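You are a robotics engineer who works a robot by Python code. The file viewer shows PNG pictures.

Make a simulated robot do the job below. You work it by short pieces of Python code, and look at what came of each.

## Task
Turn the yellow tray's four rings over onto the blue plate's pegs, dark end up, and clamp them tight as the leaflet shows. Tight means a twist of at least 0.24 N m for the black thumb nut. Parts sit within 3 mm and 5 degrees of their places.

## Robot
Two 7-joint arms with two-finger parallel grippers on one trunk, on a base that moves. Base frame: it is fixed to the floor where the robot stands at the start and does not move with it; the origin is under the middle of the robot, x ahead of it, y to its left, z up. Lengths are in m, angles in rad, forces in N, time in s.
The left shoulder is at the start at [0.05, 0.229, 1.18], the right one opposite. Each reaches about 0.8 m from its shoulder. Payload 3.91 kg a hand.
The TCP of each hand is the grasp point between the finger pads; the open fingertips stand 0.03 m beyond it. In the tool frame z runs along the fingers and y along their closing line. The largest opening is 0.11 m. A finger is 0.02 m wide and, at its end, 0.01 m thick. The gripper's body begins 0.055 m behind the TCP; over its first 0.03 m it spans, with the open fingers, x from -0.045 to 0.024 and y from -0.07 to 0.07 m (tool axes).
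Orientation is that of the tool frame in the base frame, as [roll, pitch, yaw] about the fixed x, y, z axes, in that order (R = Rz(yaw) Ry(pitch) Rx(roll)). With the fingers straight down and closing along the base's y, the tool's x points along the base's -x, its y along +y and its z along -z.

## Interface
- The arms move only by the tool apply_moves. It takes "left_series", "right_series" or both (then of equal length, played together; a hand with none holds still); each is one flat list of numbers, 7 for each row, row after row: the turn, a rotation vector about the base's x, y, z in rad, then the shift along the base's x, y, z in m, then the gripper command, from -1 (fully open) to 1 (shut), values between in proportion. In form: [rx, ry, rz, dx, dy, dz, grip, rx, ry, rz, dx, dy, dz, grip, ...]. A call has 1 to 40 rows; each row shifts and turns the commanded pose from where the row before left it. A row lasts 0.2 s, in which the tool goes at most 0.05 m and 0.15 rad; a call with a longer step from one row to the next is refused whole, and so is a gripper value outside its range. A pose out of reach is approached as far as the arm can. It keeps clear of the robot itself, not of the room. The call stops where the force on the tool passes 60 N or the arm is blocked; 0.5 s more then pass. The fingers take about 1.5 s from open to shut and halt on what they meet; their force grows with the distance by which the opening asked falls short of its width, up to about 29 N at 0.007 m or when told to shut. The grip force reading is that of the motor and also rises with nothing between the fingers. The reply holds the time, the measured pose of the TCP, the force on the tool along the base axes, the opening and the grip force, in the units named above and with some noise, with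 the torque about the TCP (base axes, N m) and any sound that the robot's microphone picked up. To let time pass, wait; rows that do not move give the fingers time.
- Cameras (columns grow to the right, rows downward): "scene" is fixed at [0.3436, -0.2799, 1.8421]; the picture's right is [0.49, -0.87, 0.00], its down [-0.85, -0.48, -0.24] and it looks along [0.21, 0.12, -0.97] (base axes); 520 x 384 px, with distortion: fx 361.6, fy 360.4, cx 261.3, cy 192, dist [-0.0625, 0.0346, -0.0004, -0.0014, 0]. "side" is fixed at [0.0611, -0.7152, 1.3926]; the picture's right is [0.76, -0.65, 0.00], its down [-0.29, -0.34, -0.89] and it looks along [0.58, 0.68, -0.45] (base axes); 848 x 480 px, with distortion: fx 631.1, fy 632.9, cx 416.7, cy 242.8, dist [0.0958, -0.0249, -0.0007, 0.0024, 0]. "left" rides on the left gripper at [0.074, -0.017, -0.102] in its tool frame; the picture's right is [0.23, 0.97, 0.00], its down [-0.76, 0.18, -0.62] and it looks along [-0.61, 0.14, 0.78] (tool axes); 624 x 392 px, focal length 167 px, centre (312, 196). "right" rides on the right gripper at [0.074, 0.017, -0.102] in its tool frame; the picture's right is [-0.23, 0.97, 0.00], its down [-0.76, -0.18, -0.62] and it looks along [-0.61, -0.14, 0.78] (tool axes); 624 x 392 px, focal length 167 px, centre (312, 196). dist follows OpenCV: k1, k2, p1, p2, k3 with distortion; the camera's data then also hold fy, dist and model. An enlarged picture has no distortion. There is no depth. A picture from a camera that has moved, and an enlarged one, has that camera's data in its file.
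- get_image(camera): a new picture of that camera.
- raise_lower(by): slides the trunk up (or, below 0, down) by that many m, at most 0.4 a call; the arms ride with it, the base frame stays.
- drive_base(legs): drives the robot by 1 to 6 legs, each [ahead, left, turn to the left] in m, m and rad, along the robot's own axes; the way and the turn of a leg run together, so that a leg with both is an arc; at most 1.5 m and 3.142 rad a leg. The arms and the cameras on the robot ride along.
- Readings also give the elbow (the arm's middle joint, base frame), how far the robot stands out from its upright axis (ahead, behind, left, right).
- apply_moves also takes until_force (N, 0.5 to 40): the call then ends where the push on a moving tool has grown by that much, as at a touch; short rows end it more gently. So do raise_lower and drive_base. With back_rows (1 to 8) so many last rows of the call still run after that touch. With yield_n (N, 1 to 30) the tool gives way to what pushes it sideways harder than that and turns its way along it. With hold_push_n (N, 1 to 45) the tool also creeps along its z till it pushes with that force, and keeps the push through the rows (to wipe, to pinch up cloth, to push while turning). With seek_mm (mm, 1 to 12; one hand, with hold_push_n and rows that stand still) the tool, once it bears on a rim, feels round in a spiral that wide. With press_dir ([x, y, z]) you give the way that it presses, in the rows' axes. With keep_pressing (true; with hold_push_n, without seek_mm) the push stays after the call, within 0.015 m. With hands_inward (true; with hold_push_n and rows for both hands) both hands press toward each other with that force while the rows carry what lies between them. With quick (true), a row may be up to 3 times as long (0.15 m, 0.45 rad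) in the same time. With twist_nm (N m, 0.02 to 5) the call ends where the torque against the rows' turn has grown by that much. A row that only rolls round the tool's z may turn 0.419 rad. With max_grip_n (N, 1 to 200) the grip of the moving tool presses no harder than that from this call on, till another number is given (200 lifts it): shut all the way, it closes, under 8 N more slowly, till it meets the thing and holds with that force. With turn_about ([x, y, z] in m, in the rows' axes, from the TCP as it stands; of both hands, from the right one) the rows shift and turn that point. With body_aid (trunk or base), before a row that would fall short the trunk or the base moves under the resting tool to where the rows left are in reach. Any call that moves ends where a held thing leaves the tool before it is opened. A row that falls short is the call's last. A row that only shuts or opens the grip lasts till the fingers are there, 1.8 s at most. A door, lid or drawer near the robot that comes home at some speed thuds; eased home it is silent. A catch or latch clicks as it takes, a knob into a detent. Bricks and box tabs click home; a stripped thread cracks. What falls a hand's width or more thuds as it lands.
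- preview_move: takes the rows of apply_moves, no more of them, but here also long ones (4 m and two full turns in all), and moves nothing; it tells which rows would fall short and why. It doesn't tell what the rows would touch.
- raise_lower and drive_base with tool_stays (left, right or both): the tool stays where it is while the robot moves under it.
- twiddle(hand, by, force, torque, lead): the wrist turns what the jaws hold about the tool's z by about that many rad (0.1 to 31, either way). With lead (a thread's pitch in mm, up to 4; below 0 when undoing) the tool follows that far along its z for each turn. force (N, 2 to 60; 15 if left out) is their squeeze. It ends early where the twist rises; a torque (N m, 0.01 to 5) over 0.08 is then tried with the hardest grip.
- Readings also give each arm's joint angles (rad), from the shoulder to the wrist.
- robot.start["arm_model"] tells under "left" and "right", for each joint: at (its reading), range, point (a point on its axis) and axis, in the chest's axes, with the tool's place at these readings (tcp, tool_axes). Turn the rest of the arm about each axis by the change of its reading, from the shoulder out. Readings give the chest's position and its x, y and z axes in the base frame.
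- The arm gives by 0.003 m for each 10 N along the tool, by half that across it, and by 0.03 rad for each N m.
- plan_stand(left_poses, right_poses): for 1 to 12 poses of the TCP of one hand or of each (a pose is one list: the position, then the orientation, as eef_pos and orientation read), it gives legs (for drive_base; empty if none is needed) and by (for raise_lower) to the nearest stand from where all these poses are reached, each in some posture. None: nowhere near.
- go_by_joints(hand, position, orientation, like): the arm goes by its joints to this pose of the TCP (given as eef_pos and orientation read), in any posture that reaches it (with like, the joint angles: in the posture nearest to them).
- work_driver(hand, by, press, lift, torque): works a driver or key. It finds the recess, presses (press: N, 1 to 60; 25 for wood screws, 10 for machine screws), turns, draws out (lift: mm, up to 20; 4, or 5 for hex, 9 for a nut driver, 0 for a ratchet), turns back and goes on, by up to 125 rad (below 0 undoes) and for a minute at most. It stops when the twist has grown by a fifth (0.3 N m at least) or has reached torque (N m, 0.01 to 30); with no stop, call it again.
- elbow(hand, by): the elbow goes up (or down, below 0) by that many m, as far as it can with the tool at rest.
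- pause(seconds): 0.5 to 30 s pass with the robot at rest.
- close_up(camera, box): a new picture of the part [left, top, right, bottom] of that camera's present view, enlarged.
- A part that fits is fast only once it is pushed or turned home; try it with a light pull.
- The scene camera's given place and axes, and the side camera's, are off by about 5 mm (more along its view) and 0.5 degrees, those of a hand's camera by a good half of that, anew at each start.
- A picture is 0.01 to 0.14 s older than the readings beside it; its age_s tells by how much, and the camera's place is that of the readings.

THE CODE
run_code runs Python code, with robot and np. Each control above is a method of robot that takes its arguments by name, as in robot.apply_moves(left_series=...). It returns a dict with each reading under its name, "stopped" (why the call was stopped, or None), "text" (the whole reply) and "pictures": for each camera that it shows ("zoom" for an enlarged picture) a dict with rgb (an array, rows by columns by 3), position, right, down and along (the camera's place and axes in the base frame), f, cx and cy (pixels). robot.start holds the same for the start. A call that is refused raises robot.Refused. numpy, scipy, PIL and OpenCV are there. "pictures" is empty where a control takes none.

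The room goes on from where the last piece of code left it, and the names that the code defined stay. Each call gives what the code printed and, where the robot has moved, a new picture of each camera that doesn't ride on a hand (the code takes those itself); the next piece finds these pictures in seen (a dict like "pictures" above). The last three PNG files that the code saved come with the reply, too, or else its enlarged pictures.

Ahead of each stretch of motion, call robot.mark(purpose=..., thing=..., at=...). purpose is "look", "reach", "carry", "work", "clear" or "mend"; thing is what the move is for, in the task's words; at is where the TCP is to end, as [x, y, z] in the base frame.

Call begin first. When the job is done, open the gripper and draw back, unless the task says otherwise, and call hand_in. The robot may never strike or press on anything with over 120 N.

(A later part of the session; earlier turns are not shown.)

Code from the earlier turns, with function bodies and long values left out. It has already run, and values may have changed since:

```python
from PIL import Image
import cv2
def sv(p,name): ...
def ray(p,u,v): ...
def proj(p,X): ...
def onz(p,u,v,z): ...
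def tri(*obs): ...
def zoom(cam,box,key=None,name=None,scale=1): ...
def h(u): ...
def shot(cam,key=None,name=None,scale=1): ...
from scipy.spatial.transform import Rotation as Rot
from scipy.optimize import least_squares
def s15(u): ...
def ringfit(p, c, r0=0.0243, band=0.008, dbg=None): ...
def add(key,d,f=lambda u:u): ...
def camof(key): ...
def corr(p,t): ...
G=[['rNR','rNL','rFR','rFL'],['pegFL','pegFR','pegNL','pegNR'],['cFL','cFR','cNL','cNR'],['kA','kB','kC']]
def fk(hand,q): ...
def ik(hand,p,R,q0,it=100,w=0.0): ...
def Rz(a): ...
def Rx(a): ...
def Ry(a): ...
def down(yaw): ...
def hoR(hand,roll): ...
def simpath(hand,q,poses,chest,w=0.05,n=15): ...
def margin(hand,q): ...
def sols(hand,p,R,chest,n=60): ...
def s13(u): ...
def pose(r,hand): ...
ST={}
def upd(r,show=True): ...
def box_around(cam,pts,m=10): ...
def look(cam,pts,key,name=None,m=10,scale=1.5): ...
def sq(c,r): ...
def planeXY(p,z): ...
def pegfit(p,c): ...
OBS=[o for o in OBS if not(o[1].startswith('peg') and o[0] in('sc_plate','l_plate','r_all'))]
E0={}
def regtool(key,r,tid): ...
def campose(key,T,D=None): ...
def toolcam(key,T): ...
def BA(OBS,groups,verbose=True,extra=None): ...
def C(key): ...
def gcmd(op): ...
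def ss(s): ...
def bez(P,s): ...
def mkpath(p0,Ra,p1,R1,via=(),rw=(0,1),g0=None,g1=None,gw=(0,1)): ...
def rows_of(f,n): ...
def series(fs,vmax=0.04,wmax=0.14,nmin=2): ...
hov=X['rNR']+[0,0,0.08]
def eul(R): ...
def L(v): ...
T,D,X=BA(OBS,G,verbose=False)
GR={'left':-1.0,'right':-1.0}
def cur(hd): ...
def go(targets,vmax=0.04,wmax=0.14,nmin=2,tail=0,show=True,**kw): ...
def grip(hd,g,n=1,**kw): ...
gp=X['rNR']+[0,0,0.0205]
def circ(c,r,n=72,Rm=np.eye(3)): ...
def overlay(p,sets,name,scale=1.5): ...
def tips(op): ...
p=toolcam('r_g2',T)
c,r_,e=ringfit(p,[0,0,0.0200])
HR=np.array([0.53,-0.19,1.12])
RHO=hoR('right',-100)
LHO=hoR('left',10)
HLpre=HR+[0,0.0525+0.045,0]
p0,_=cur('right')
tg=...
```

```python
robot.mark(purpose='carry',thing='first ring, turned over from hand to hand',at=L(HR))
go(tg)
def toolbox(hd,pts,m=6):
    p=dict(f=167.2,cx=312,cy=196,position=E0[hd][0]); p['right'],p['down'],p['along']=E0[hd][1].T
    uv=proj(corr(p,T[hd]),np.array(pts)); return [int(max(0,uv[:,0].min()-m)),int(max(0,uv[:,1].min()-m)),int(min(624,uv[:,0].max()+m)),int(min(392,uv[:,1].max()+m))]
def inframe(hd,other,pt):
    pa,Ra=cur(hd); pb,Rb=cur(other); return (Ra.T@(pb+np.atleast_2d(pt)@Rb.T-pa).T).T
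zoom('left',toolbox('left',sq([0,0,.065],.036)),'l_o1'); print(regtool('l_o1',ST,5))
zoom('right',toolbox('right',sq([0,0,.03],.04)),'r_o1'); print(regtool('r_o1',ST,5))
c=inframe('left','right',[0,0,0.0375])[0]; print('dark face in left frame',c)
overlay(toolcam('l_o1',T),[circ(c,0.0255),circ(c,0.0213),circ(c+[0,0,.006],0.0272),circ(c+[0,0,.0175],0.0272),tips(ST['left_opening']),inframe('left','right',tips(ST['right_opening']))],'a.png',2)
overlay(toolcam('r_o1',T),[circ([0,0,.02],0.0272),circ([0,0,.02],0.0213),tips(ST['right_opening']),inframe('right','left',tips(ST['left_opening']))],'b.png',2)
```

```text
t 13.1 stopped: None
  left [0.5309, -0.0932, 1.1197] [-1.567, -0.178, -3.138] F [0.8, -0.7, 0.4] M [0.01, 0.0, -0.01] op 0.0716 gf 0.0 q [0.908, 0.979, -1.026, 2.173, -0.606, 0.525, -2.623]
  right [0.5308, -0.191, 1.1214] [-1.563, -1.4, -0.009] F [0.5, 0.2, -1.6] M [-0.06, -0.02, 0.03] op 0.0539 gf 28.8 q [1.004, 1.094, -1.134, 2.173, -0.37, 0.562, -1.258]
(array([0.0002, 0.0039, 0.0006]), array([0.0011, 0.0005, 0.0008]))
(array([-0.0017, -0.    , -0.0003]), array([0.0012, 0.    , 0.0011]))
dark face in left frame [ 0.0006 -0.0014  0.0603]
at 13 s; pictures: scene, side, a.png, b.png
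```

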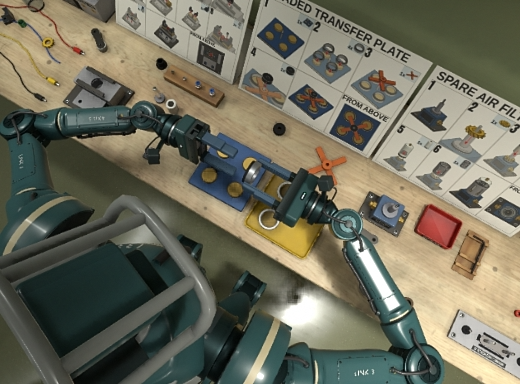

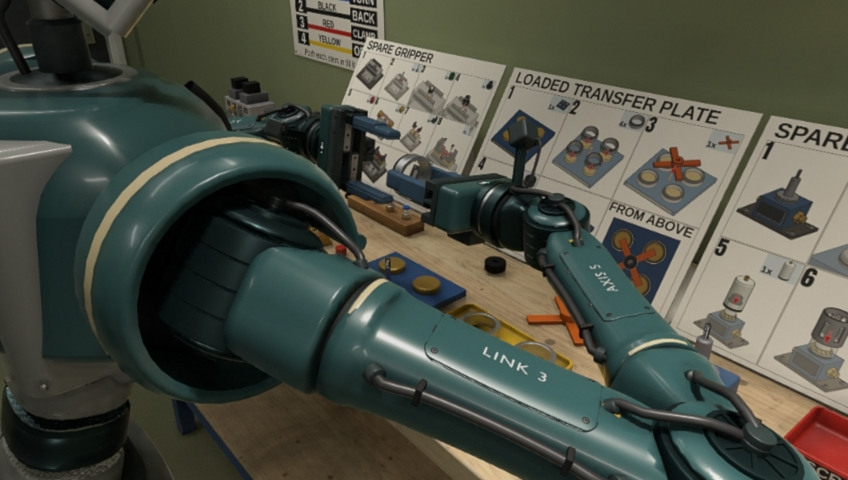

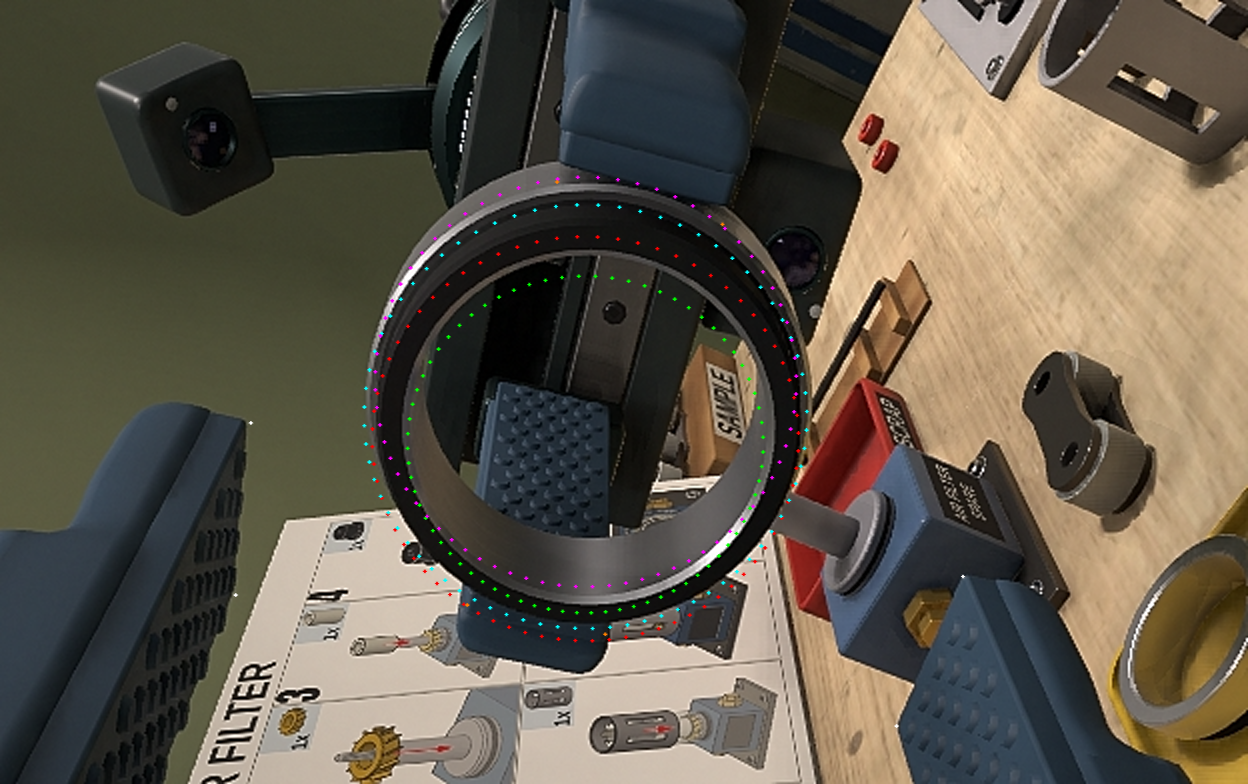

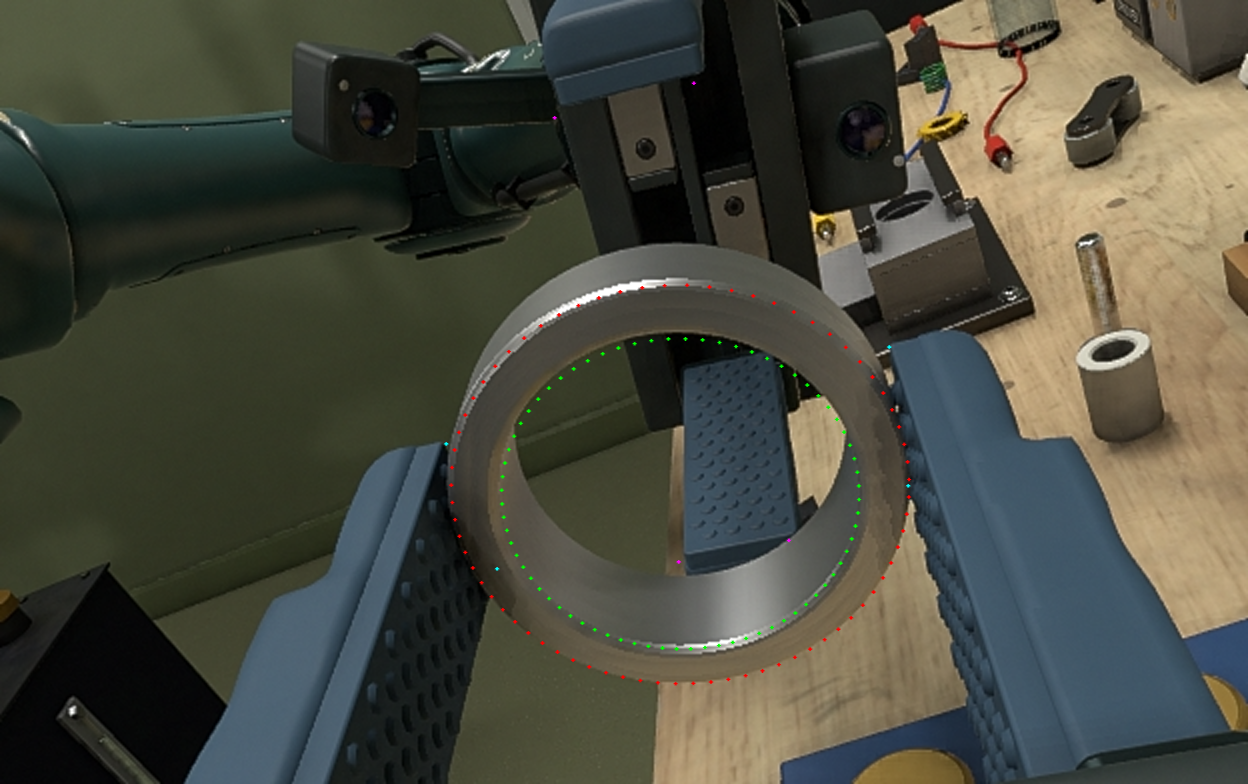

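```python
pl,Rl=cur('left'); pr,Rr=cur('right')
pL,pR=toolcam('l_o1',T),toolcam('r_o1',T)
tl=tips(ST['left_opening']); tr=tips(ST['right_opening'])
print(proj(pR,inframe('right','left',tl))*2, proj(pL,inframe('left','right',tr))*2)
def relres(x,obsR,obsL):
    Rl2=Rot.from_rotvec(x[3:]).as_matrix()@Rl; pl2=pl+x[:3]
    l2r=lambda P:(Rr.T@(pl2+np.atleast_2d(P)@Rl2.T-pr).T).T
    r2l=lambda P:(Rl2.T@(pr+np.atleast_2d(P)@Rr.T-pl2).T).T
    r=[]
    for P,uv in obsR: r+=list((proj(pR,l2r(P))[0]-h(np.array(uv)))/1.5)
    for P,uv in obsL: r+=list((proj(pL,r2l(P))[0]-h(np.array(uv)))/1.5)
    return np.r_[r,x[:3]/0.005,x[3:]/0.005]
def nearest(P,uvs,pr_):
    return [(P[np.argmin(np.linalg.norm(pr_*2-np.array(uv),axis=1))],uv) for uv in uvs]
obsR=nearest(tl,[(561,105),(701,70),(684,553),(797,533)],proj(pR,inframe('right','left',tl)))+[(pL['position'],(375,112))]
obsL=nearest(tr,[(561,164),(724,204)],proj(pL,inframe('left','right',tr)))+[(pR['position'],(209,138))]
s=least_squares(relres,np.zeros(6),args=(obsR,obsL),x_scale=0.001,loss='soft_l1'); print(s.x,np.round(s.fun,1), np.sqrt(np.diag(np.linalg.inv(s.jac.T@s.jac))))
# edge fit of circles
def edgefit(p,c,circles,Rm=np.eye(3),free=(0,1,2),wins=(10,5,3),n=90,tilt=False):
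    im=cv2.GaussianBlur(np.asarray(p['rgb']).astype(np.float32),(0,0),0.8); c=np.array(c,float); tl_=np.zeros(2)
    def pts(c,tl_,r,dz,a):
        return c+np.stack([r*np.cos(a),r*np.sin(a),0*a+dz],1)@(Rm@Rot.from_rotvec([*tl_,0]).as_matrix()).T
    for w in wins:
        obs=[]
        for r,dz,a0,a1,sg in circles:
            a=np.radians(np.linspace(a0,a1,max(5,int(n*abs(a1-a0)/360))))
            uv=proj(p,pts(c,tl_,r,dz,a)); tn=proj(p,pts(c,tl_,r,dz,a+.01))-uv; nn=np.stack([tn[:,1],-tn[:,0]],1); nn/=np.linalg.norm(nn,axis=1)[:,None]
            nn*=np.sign(((proj(p,pts(c,tl_,r+.001,dz,a))-uv)*nn).sum(1))[:,None]
            ts=np.arange(-w,w+.01,.25); S_=(uv[:,None]+nn[:,None]*ts[None,:,None]).astype(np.float32)
            v=cv2.remap(im,S_[...,0],S_[...,1],cv2.INTER_LINEAR); g=np.gradient(np.log(v+15),axis=1)
            g=np.linalg.norm(g,axis=-1) if sg==0 else sg*g.sum(-1)
            i=g.argmax(1); ok=(i>0)&(i<len(ts)-1)
            obs.append((r,dz,a[ok],(uv+nn*ts[i][:,None])[ok],nn[ok]))
        def f(x):
            cc=c.copy(); cc[list(free)]=x[:len(free)]; t_=x[len(free):] if tilt else tl_
            return np.concatenate([((proj(p,pts(cc,t_,r,dz,a))-e)*nn).sum(1) for r,dz,a,e,nn in obs])
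        s=least_squares(f,np.r_[c[list(free)],tl_] if tilt else c[list(free)],loss='cauchy',f_scale=0.8,x_scale=0.001); c[list(free)]=s.x[:len(free)]
        if tilt: tl_=s.x[len(free):]
    return c,tl_,float(np.median(abs(s.fun))),len(s.fun)
RO=0.0272
def DARK(): return [(0.0222,0,0,360,-1),(0.0252,0,120,240,1)]
cD=edgefit(pL,[0.003,-0.001,0.061],DARK(),wins=(8,5,3)); print(cD)
c=cD[0]
overlay(pL,[circ(c,0.0252),circ(c,0.0222),circ(c+[0,0,.006],0.0272),circ(c+[0,0,.017],0.0272)],'a.png',2)
```

```text
[[677.7499 560.8339]
 [553.6111 116.8003]
 [787.8582 539.4142]
 [692.8645  82.2629]] [[466.2892 604.0574]
 [556.1493 180.9478]
 [604.279  633.2627]
 [721.4427 223.3856]]
[ 0.0012  0.0012  0.0008  0.0153 -0.0006  0.0076] [ 0.6  1.3  0.4  1.3  0.4 -0.4 -0.7 -1.1  0.2 -0.1 -0.1 -0.1  0.8  0.6  0.6  0.6  0.2  0.2  0.2  3.1 -0.1  1.5] [0.0003 0.0008 0.0003 0.0032 0.0038 0.003 ]
(array([ 0.0027, -0.0015,  0.0603]), array([0., 0.]), 0.5014611855264623, 120)
at 13 s; pictures: a.png
```

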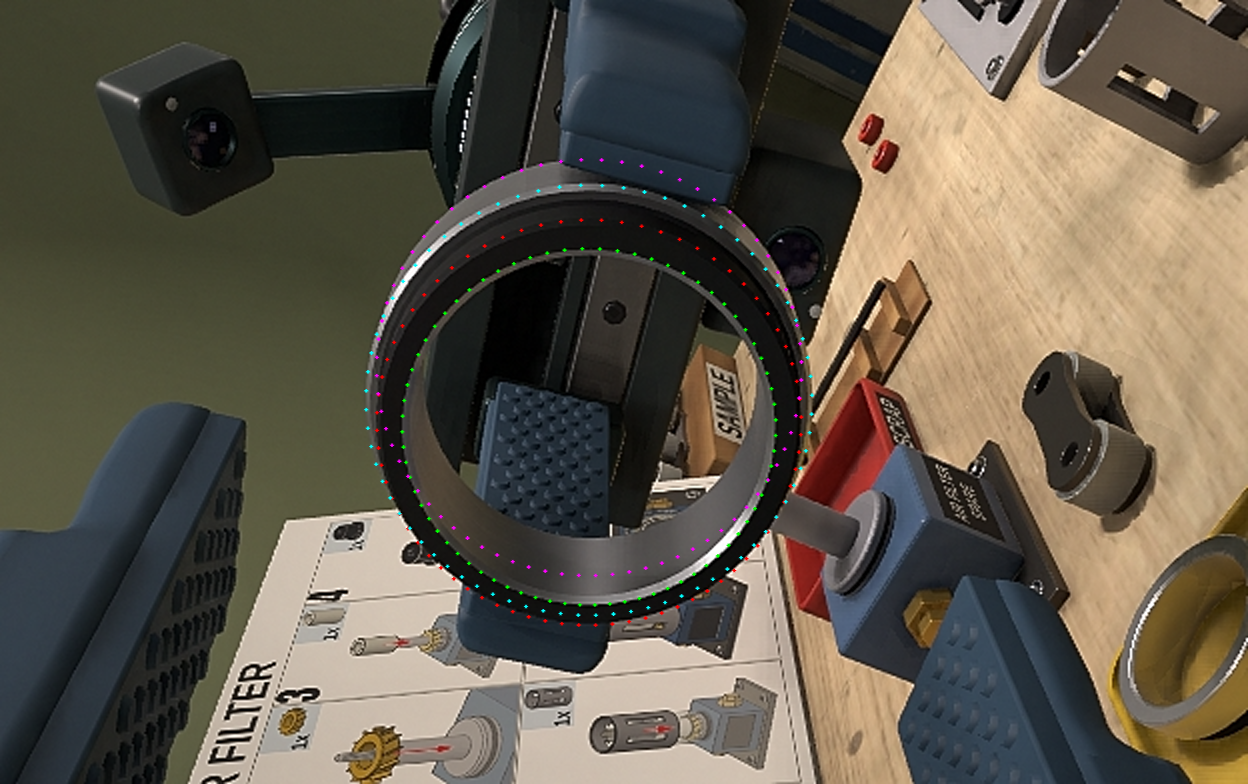

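```python
Rl2=Rot.from_rotvec(s.x[3:]).as_matrix()@Rl
ax=-Rr[:,2]; dR=np.cross(Rl2[:,2],ax); print('align',dR)
off=np.array([0.0022,-0.0014,0.061]); cw=pl+Rl@off
Rn=Rot.from_rotvec(dR*0.7).as_matrix()@Rl
pn=cw-Rn@np.array([0,0,0.015]); print(pn,pn-pl)
robot.mark(purpose='reach',thing='first ring, taken over by the left hand',at=L(pn))
go({'left':dict(p=pn,R=Rn,rw=(0,0.5),via=[pn-Rn[:,2]*0.03])},vmax=0.014)
zoom('left',toolbox('left',sq([0,0,.02],.04)),'l_o2'); print(regtool('l_o2',ST,6))
zoom('right',toolbox('right',sq([0,0,.02],.045)),'r_o2'); print(regtool('r_o2',ST,6))
p=toolcam('l_o2',T); cD=edgefit(p,[0,0,0.015],DARK(),wins=(10,5,3)); print(cD); c=cD[0]
overlay(p,[circ(c,0.0252),circ(c,0.0222),circ(c+[0,0,.006],0.0272),circ(c+[0,0,.017],0.0272),tips(ST['left_opening'])],'a.png',2)
overlay(toolcam('r_o2',T),[circ([0,0,.02],0.0272),circ([0,0,.02],0.0213),tips(ST['right_opening']),inframe('right','left',tips(ST['left_opening']))],'b.png',2)
```

```text
align [-0.0102  0.     -0.0132]
[ 0.5293 -0.1392  1.1215] [-0.0016 -0.046   0.0018]
t 14.5 stopped: None
  left [0.5303, -0.1383, 1.122] [-1.561, -0.173, 3.135] F [0.6, -0.3, -0.4] M [0.01, -0.05, 0.02] op 0.0716 gf 0.2 q [1.007, 0.85, -1.143, 2.159, -0.724, 0.412, -2.519]
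  right [0.5308, -0.191, 1.1215] [-1.567, -1.402, -0.005] F [0.3, -1.0, -1.6] M [-0.05, -0.01, 0.0] op 0.0539 gf 28.8 q [1.005, 1.094, -1.134, 2.173, -0.37, 0.562, -1.258]
(array([-0.0007,  0.0019,  0.0006]), array([-0.0026, -0.0013, -0.0021]))
(array([-0.0016, -0.0001, -0.0003]), array([0.0014, 0.0017, 0.0012]))
(array([0.0006, 0.0007, 0.0148]), array([0., 0.]), 0.4572419305991539, 120)
at 14 s; pictures: scene, side, a.png, b.png
```

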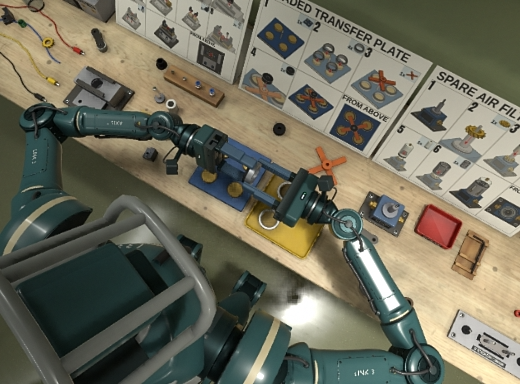

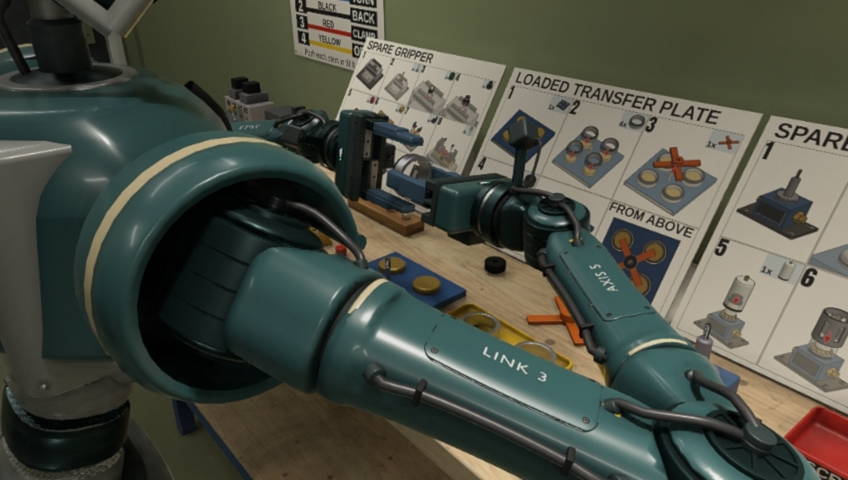

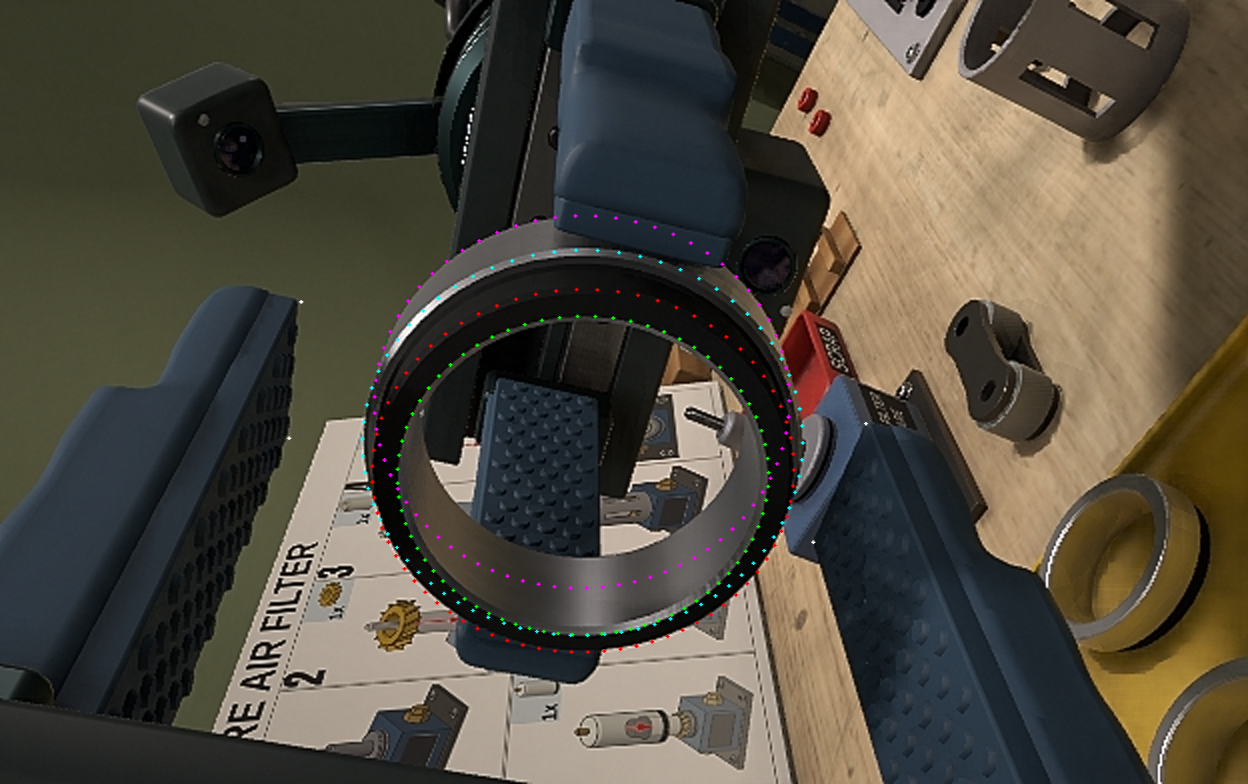

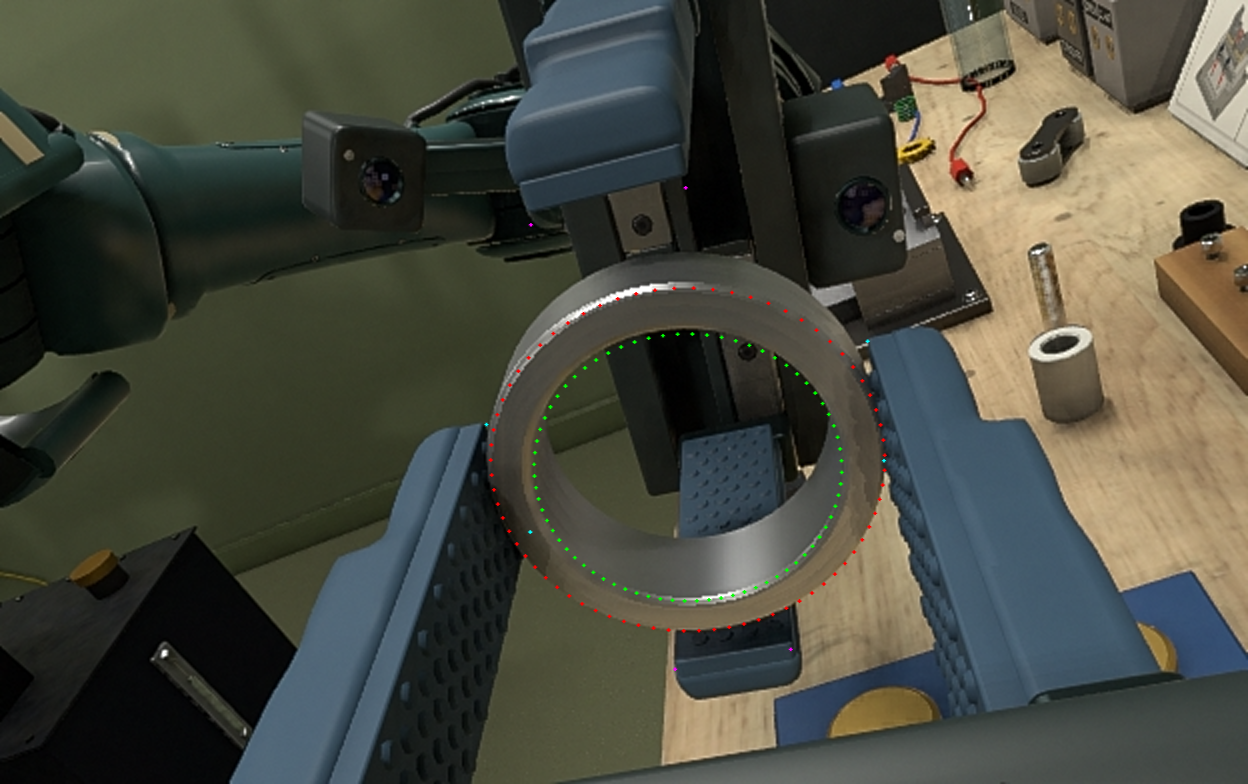

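```python
HLgrip=(pn.copy(),Rn.copy())
grip('left',1.0)
if 0.051<ST['left_opening']<0.056 and ST['left_grip_force']>20:
    robot.mark(purpose='clear',thing='first ring, let go by the right hand',at=L(HR))
    grip('right',gcmd(0.068))
zoom('left',toolbox('left',sq([0,0,.02],.036)),'l_o3'); print(regtool('l_o3',ST,7))
p=toolcam('l_o3',T); cD=edgefit(p,[0,0,0.015],DARK(),wins=(10,5,3)); print(cD); c=cD[0]
overlay(p,[circ(c,0.0252),circ(c,0.0222),circ(c+[0,0,.006],0.0272),circ(c+[0,0,.017],0.0272),tips(ST['left_opening'])],'a.png',2)
```

```text
t 15.9 stopped: None
  left [0.5303, -0.1384, 1.1216] [-1.564, -0.175, 3.135] F [0.6, -0.9, 0.2] M [0.08, 0.0, 0.04] op 0.0539 gf 29.1 q [1.012, 0.85, -1.147, 2.159, -0.726, 0.414, -2.513]
  right [0.5285, -0.1919, 1.1206] [-1.54, -1.402, -0.032] F [1.1, 0.9, 2.3] M [0.07, -0.01, -0.04] op 0.0539 gf 28.9 q [1.002, 1.093, -1.131, 2.173, -0.367, 0.56, -1.262]
t 16.7 stopped: None
  left [0.5294, -0.1379, 1.1215] [-1.562, -0.175, 3.135] F [0.2, 0.0, 0.1] M [0.04, -0.01, -0.03] op 0.0539 gf 28.4 q [1.012, 0.85, -1.145, 2.159, -0.726, 0.414, -2.513]
  right [0.5286, -0.1904, 1.1202] [-1.566, -1.393, -0.008] F [0.4, 0.0, -0.1] M [0.04, 0.01, -0.01] op 0.0682 gf 0.0 q [1.005, 1.093, -1.136, 2.173, -0.368, 0.56, -1.253]
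(array([0.0007, 0.0014, 0.001 ]), array([-0.0015, -0.0017, -0.0015]))
(array([ 0.0006, -0.0006,  0.0149]), array([0., 0.]), 0.46190620433461876, 120)
at 17 s; pictures: scene, side, a.png
```

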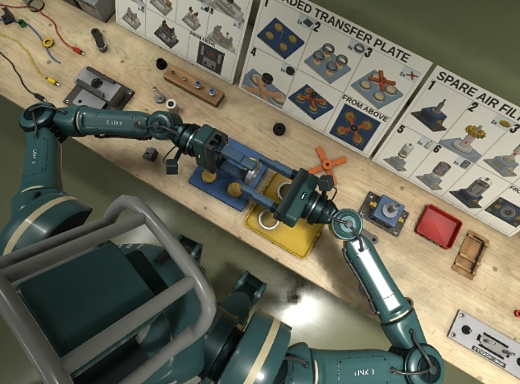

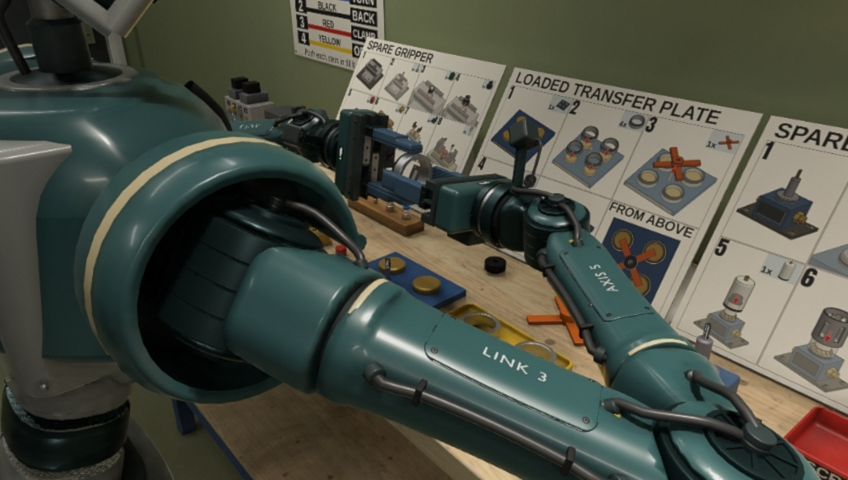

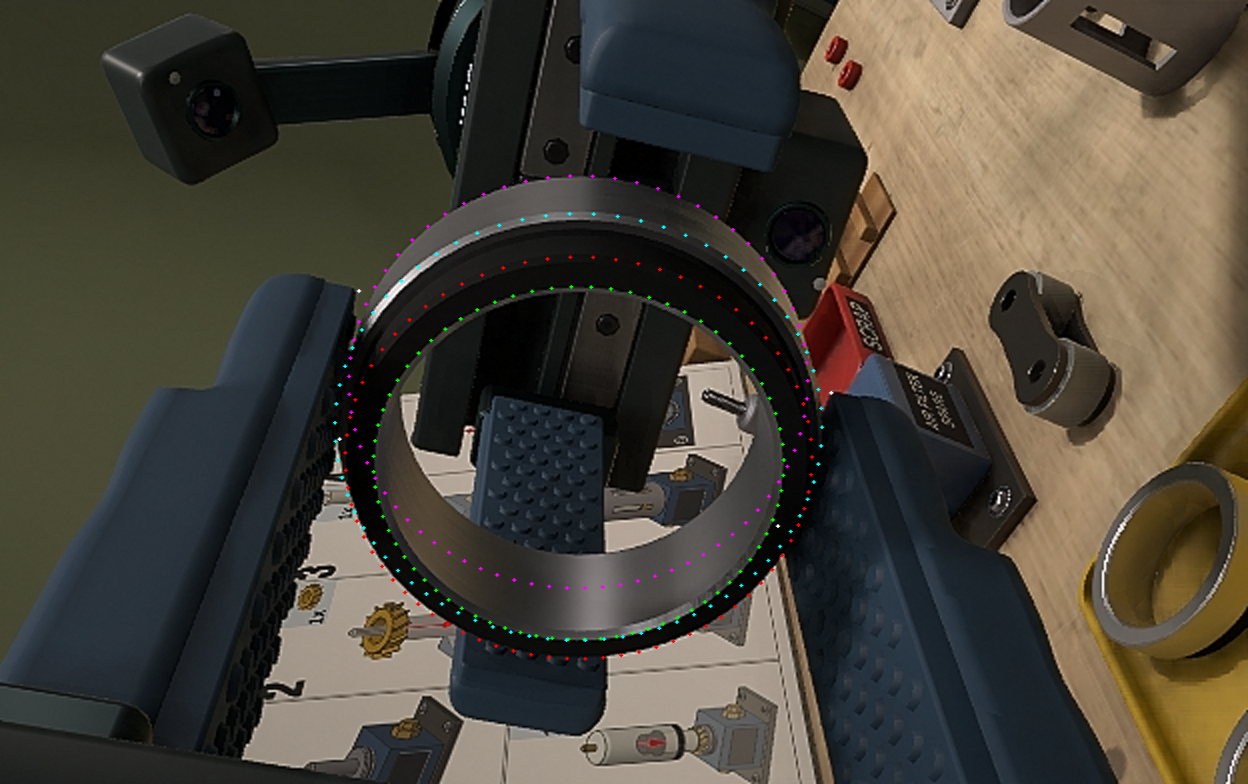

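```python
def part(peg,nxt,Rnext,gnext,preview=False,show=True):
    pl,_=cur('left'); pr,_=cur('right')
    hl=X[peg]+[0,0,0.032+0.022]
    tg={'left':dict(p=hl,R=down(0),via=[pl+[0,0.06,0],hl+[0,0,0.13]],rw=(0.12,0.85),g=1.0),
        'right':dict(p=nxt,R=Rnext,via=[pr+[0,-0.09,0],nxt+[0,0,0.11]],rw=(0.12,0.92),g=gnext,gw=(0.3,0.7))}
    if not preview: robot.mark(purpose='carry',thing='ring, dark end up, onto a peg of the blue plate',at=L(hl))
    go(tg,preview=preview,show=show); return hl
hovR=X['rFR']+[0,0,0.06]
pl,_=cur('left'); pr,_=cur('right')
hl=part('pegFR',hovR,down(-45),gcmd(0.068))
def ringview(key,tid,z0=0.054):
    zoom('left',toolbox('left',sq([0,0,.015],.036)+sq([0,0,z0],.036)),key); print(regtool(key,ST,tid))
    p=toolcam(key,T); cD=edgefit(p,[0.0006,-0.0006,0.015],DARK(),wins=(10,5,3)); print('ring in hand',cD); return p,cD[0]
p,c=ringview('l_p1',8)
pl,Rl=cur('left'); cp=Rl.T@(X['pegFR']-pl); print('peg by readings',cp)
overlay(p,[circ(c,0.0222),circ(cp,0.0184),circ(cp+[0,0,.011],0.0208)],'a.png',2)
shot('left','l_p1w','b.png',2); regtool('l_p1w',ST,8);
```

```text
t 21.1 stopped: None
  left [0.5982, -0.1125, 0.9799] [3.139, -0.006, -3.141] F [-0.1, 0.5, -0.3] M [-0.05, -0.02, 0.0] op 0.0539 gf 28.8 q [1.77, 0.274, -1.855, 1.663, -1.389, 1.333, -1.801]
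  right [0.5859, -0.3267, 0.9809] [-3.141, -0.001, 2.358] F [0.2, 0.2, 0.6] M [-0.01, 0.01, 0.01] op 0.0682 gf 0.0 q [1.47, 0.874, -1.484, 1.965, -1.628, 1.606, -1.271]
(array([ 0.0019, -0.0006, -0.0003]), array([-0.0011,  0.0016, -0.0007]))
ring in hand (array([ 0.0007, -0.0006,  0.0148]), array([0., 0.]), 0.46842239252473117, 118)
peg by readings [-0.0012 -0.001   0.0566]
at 21 s; pictures: scene, side, a.png, b.png
```

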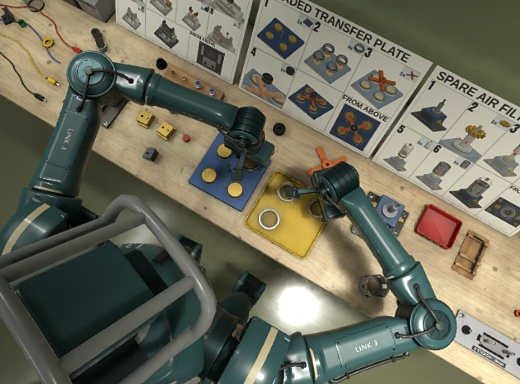

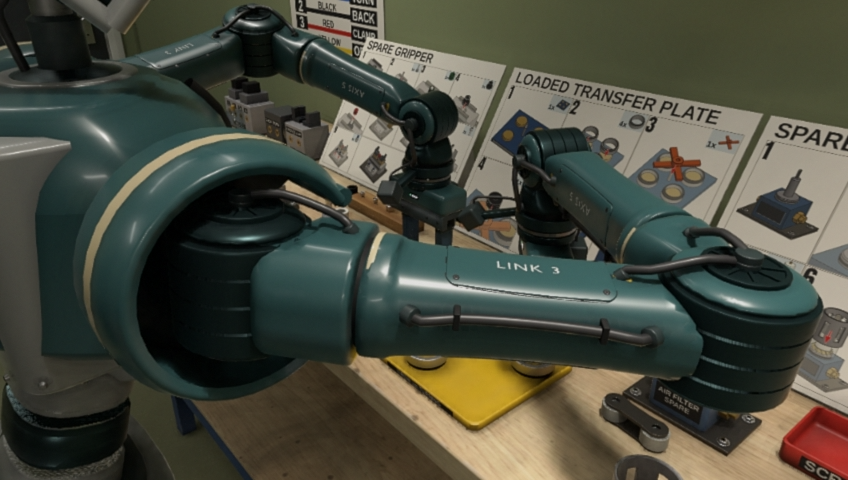

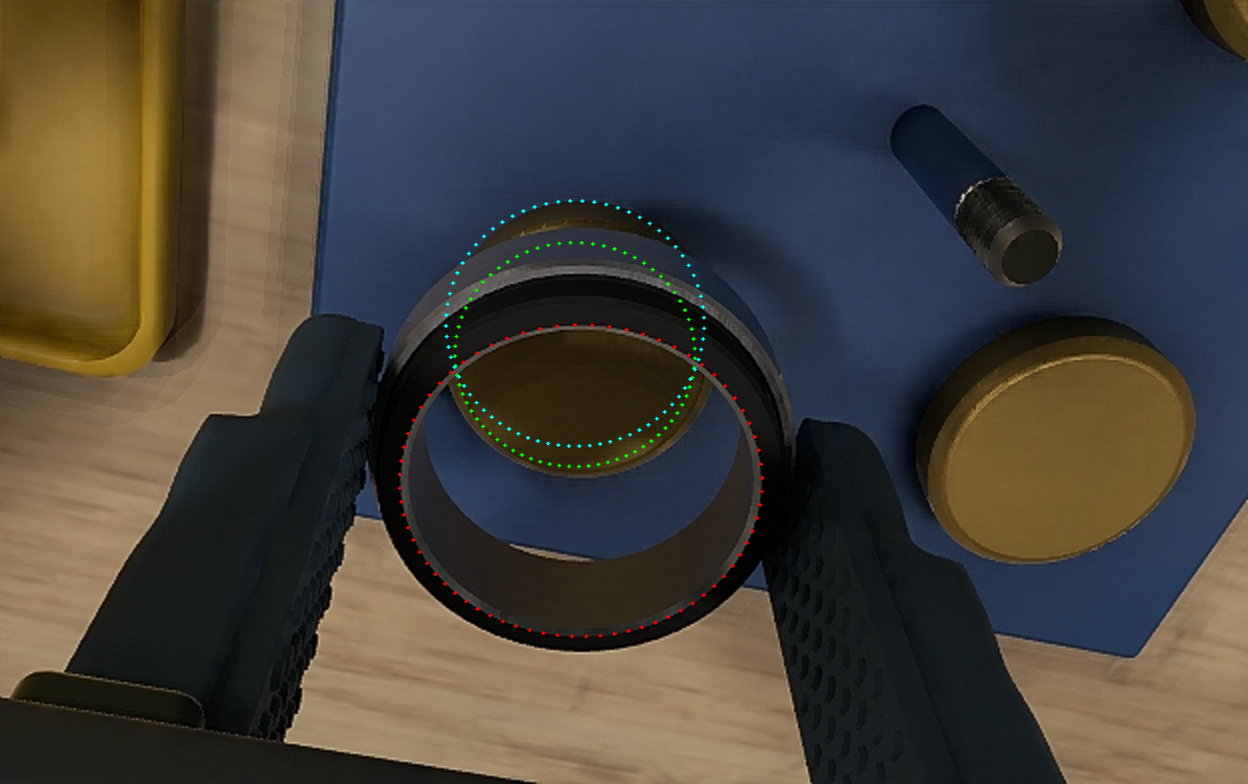

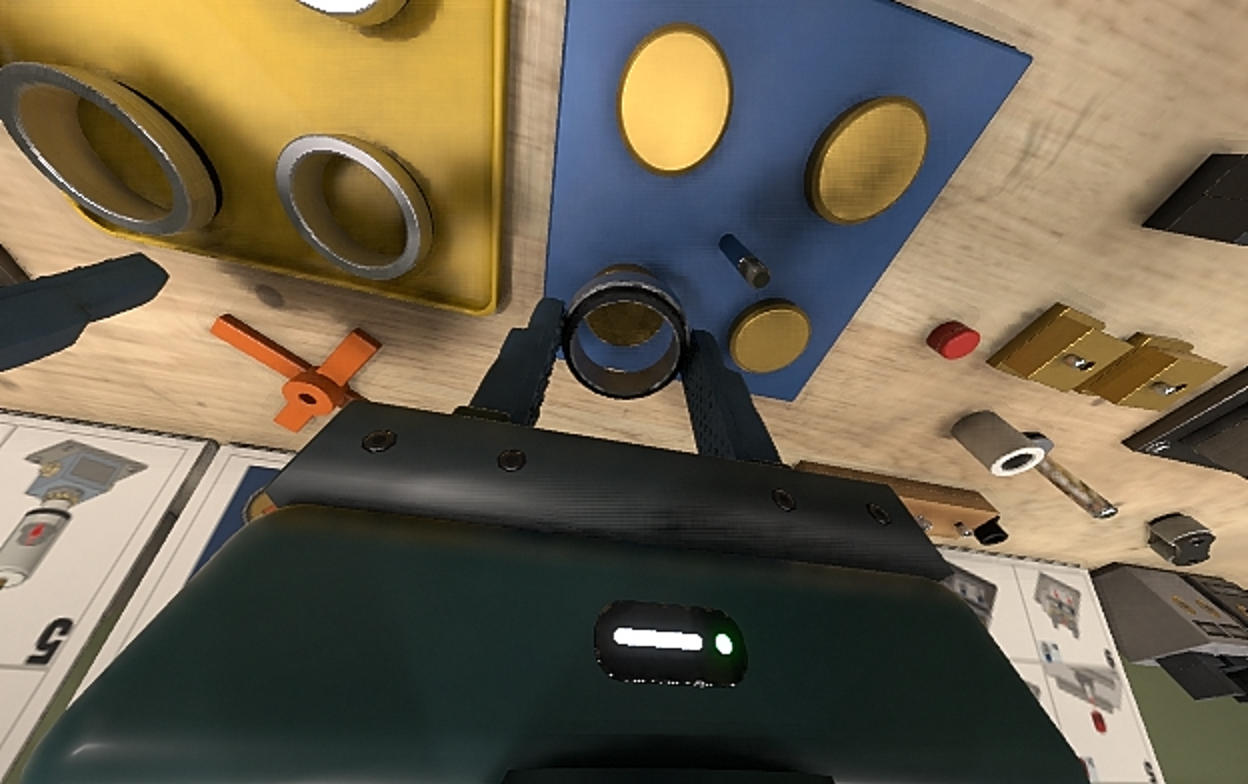

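```python
PC=np.mean([X[k] for k in('pegFL','pegFR','pegNL','pegNR')],axis=0)
yawP=np.mean([np.arctan2(*(X['pegFL']-X['pegNL'])[1::-1]),np.arctan2(*(X['pegFR']-X['pegNR'])[1::-1]),np.arctan2(*(X['pegFL']-X['pegFR'])[1::-1])-np.pi/2,np.arctan2(*(X['pegNL']-X['pegNR'])[1::-1])-np.pi/2])
print(PC,np.degrees(yawP))
PEG={'pegFL':np.array([.04,.04,0]),'pegFR':np.array([.04,-.04,0]),'pegNL':np.array([-.04,.04,0]),'pegNR':np.array([-.04,-.04,0])}
def platefit(hd,keys,items,name=None,wins=(8,4,3),geom=(0.0205,0.002,0.011),fitgeom=False):
    # pose of the plate (origin: middle, at peg-top height) in the tool frame, from the gold/blue outline of free pegs
    pl,Rl=cur(hd); t0=Rl.T@(PC-pl); Ra=Rl.T@Rz(yawP); x=np.r_[np.zeros(6),geom]
    def P3(x,k,top,a):
        loc=PEG[k]+np.stack([x[6]*np.cos(a),x[6]*np.sin(a),0*a-(x[7] if top else x[8])],1)
        return t0+x[:3]+loc@(Rot.from_rotvec(x[3:6]).as_matrix()@Ra).T
    for w in wins:
        obs=[]
        for key in keys:
            p=toolcam(key,T); im=cv2.GaussianBlur(np.asarray(p['rgb']).astype(np.float32),(0,0),0.7)
            ch=(im[...,0]-im[...,2])/(im[...,0]+im[...,2]+10)
            for k,(hw_top,hw_bot) in items.items():
                o=Ra.T@(p['position']-t0)-PEG[k]; az=np.arctan2(o[1],o[0])
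                for top,hw in((True,hw_top),(False,hw_bot)):
                    if not hw: continue
                    a=az+(np.pi if top else 0)+np.radians(np.linspace(-hw,hw,int(hw/2)))
                    uv=proj(p,P3(x,k,top,a)); tn=proj(p,P3(x,k,top,a+.01))-uv; nn=np.stack([tn[:,1],-tn[:,0]],1); nn/=np.linalg.norm(nn,axis=1)[:,None]
                    x2=x.copy(); x2[6]+=.001; nn*=np.sign(((proj(p,P3(x2,k,top,a))-uv)*nn).sum(1))[:,None]
                    ts=np.arange(-w,w+.01,.25); S_=(uv[:,None]+nn[:,None]*ts[None,:,None]).astype(np.float32)
                    v=cv2.remap(ch,S_[...,0],S_[...,1],cv2.INTER_LINEAR); g=-np.gradient(v,axis=1); i=g.argmax(1)
                    ok=(i>0)&(i<len(ts)-1)&(v[:,0]>0.1)&(v[:,-1]<-0.1)&(uv>3).all(1)&(uv[:,0]<620)&(uv[:,1]<388)
                    obs.append((p,k,top,a[ok],(uv+nn*ts[i][:,None])[ok],nn[ok]))
        def f(x): return np.concatenate([((proj(p,P3(x,k,top,a))-e)*nn).sum(1) for p,k,top,a,e,nn in obs if len(a)]+[x[3:6]/0.003,(x[6:]-geom)/(0.001 if fitgeom else 1e-5)])
        s=least_squares(f,x,loss='soft_l1',f_scale=0.7,x_scale=0.001); x=s.x
    print('plate fit',x,'med',np.median(abs(s.fun)).round(2),[(o[1],len(o[3])) for o in obs])
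    a=np.linspace(0,2*np.pi,60)
    if name: overlay(toolcam(keys[0],T),[P3(x,k,True,a) for k in PEG]+[P3(x,k,False,a) for k in PEG],name,2)
    return t0+x[:3],Rot.from_rotvec(x[3:6]).as_matrix()@Ra,x
pl,Rl=cur('left')
zoom('left',toolbox('left',[Rl.T@(q-pl) for k in PEG for q in sq(X[k],.024)],3),'l_p1b'); regtool('l_p1b',ST,8)
tP,RP,xx=platefit('left',['l_p1b'],{'pegFL':(80,70),'pegNL':(80,70),'pegNR':(80,70),'pegFR':(50,20)},'a.png',fitgeom=True)
print('peg in tool',tP+RP@PEG['pegFR'],'normal',RP[:,2])
```

```text
[ 0.5586 -0.0735  0.9233] 0.38547597264314426
plate fit [ 0.0008  0.0004 -0.003  -0.0101  0.001   0.0001  0.0211  0.0035  0.0095] med 0.31 [('pegFL', 40), ('pegFL', 34), ('pegNL', 40), ('pegNL', 35), ('pegNR', 40), ('pegNR', 35), ('pegFR', 25), ('pegFR', 10)]
peg in tool [-0.0002 -0.0005  0.0541] normal [ 0.005  -0.0075 -1.    ]
at 21 s; pictures: a.png
```

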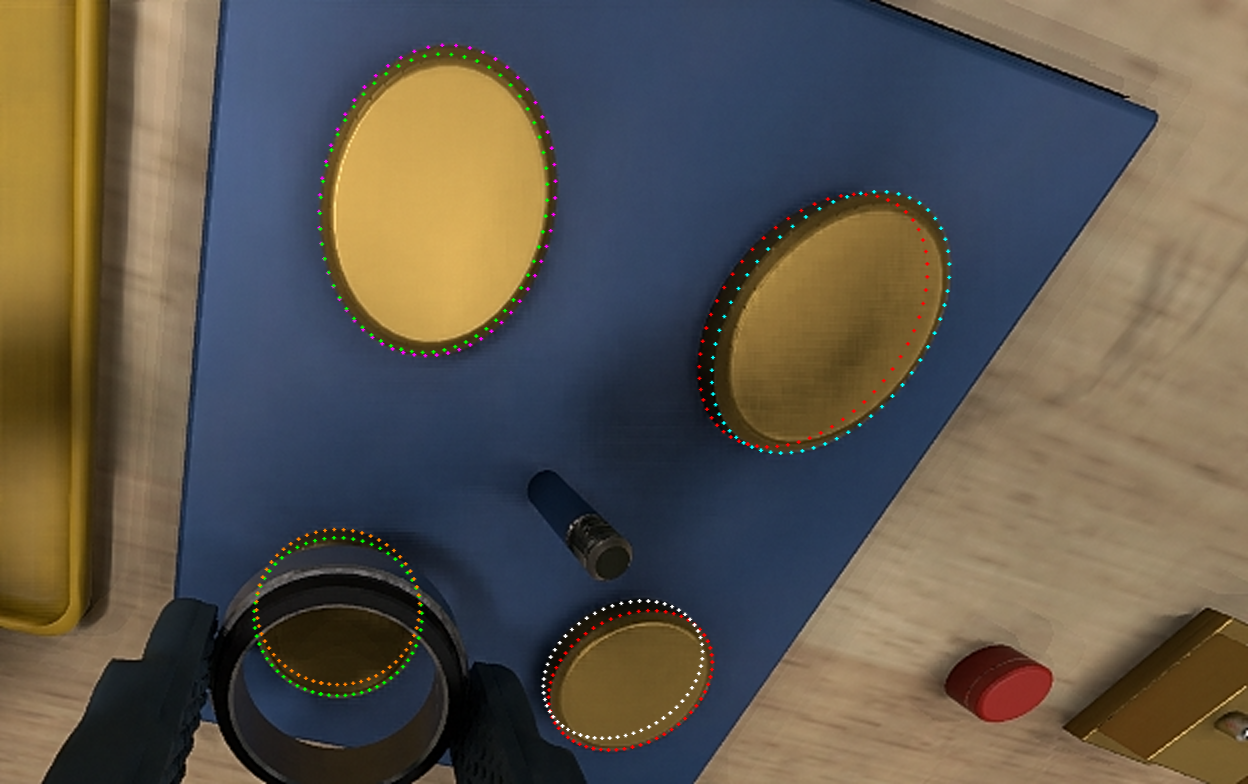

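```python
GEO=(0.0211,0.003,0.0098)
def lower(hd,cpeg,nrm,cobj,zbot,depth,slow_from=0.005,step=0.0016,extra=0.003,force=4.0,yaw=0.0,g=1.0,**kw):
    # cpeg, nrm: mouth of the seat and its upward normal in the tool frame; cobj: the held part's axis (x,y), zbot: its underside
    pl,Rl=cur(hd); ax=-nrm/np.linalg.norm(nrm)
    dr=np.cross([0,0,1],ax)*0.7+np.array([0,0,yaw]); Rn=Rl@Rot.from_rotvec(dr).as_matrix()
    pm=pl+Rl@cpeg-Rn@np.array([cobj[0],cobj[1],zbot]); dn=np.array([0,0,-1.])
    p1=pm-dn*slow_from; n1=max(3,int(np.ceil(np.linalg.norm(p1-pl)/0.005)))
    f=mkpath(pl,Rl,p1,Rn,via=[np.r_[p1[:2],pl[2]*.6+p1[2]*.4]],rw=(0,0.7),g0=g,g1=g)
    rows=list(rows_of(f,n1))+[np.r_[0,0,0,dn*step,g]]*int(np.ceil((slow_from+depth+extra)/step))
    print('shift',pm-pl,'expected end',pm+dn*depth,len(rows))
    r=upd(robot.apply_moves(**{hd+'_series':[float(v) for v in np.ravel(rows)]},until_force=force,**kw)); return r,pm+dn*depth
robot.mark(purpose='carry',thing='first ring onto the far right peg',at=L(X['pegFR']+[0,0,0.022]))
r,ex=lower('left',tP+RP@PEG['pegFR'],RP[:,2],c,0.032,0.0098)
print(r['text'][-400:])
zoom('left',toolbox('left',sq([0,0,.02],.045)),'l_p2'); regtool('l_p2',ST,9)
p=toolcam('l_p2',T); cD=edgefit(p,[0.0006,-0.0006,0.015],DARK(),wins=(10,5,3)); print(cD)
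overlay(p,[circ(cD[0],0.0222)],'a.png',2)
```

```text
shift [ 0.0007 -0.0001 -0.0221] expected end [ 0.5989 -0.1126  0.948 ] 16
t 24.6 stopped: stopped in row 15 (left hand): the force on the tool changed by as much as was asked; the commanded pose now lies on the row's line, as far along as the tool got
  left [0.5994, -0.1139, 0.9472] [-3.141, 0.0, -3.141] F [0.5, 0.3, 0.7] M [-0.04, 0.0, 0.02] op 0.0539 gf 29.0 q [1.719, 0.267, -1.89, 1.662, -1.45, 1.283, -1.785]
  right [0.5857, -0.3266, 0.9813] [-3.141, -0.001, 2.358] F [-0.7, 0.8, 0.5] M [-0.02, -0.01, -0.01] op 0.0682 gf 0.1 q [1.47, 0.874, -1.484, 1.965, -1.627, 1.606, -1.271]
nk travel left (down, up): [-0.403, 0.1]
robot x, y, heading: [0.167, -0.1265, -0.0]
stands out: [0.478, 0.295, 0.354, 0.516]
chest position: [0.1656, -0.1283, 1.1828]
chest axes: [[1.0, -0.0001, 0.0], [0.0001, 1.0, 0.0], [0.0, 0.0, 1.0]]
stopped in row 15 (left hand): the force on the tool changed by as much as was asked; the commanded pose now lies on the row's line, as far along as the tool got
(array([ 0.0005, -0.0005,  0.0149]), array([0., 0.]), 0.2785148189519777, 120)
at 25 s; pictures: scene, side, a.png
```

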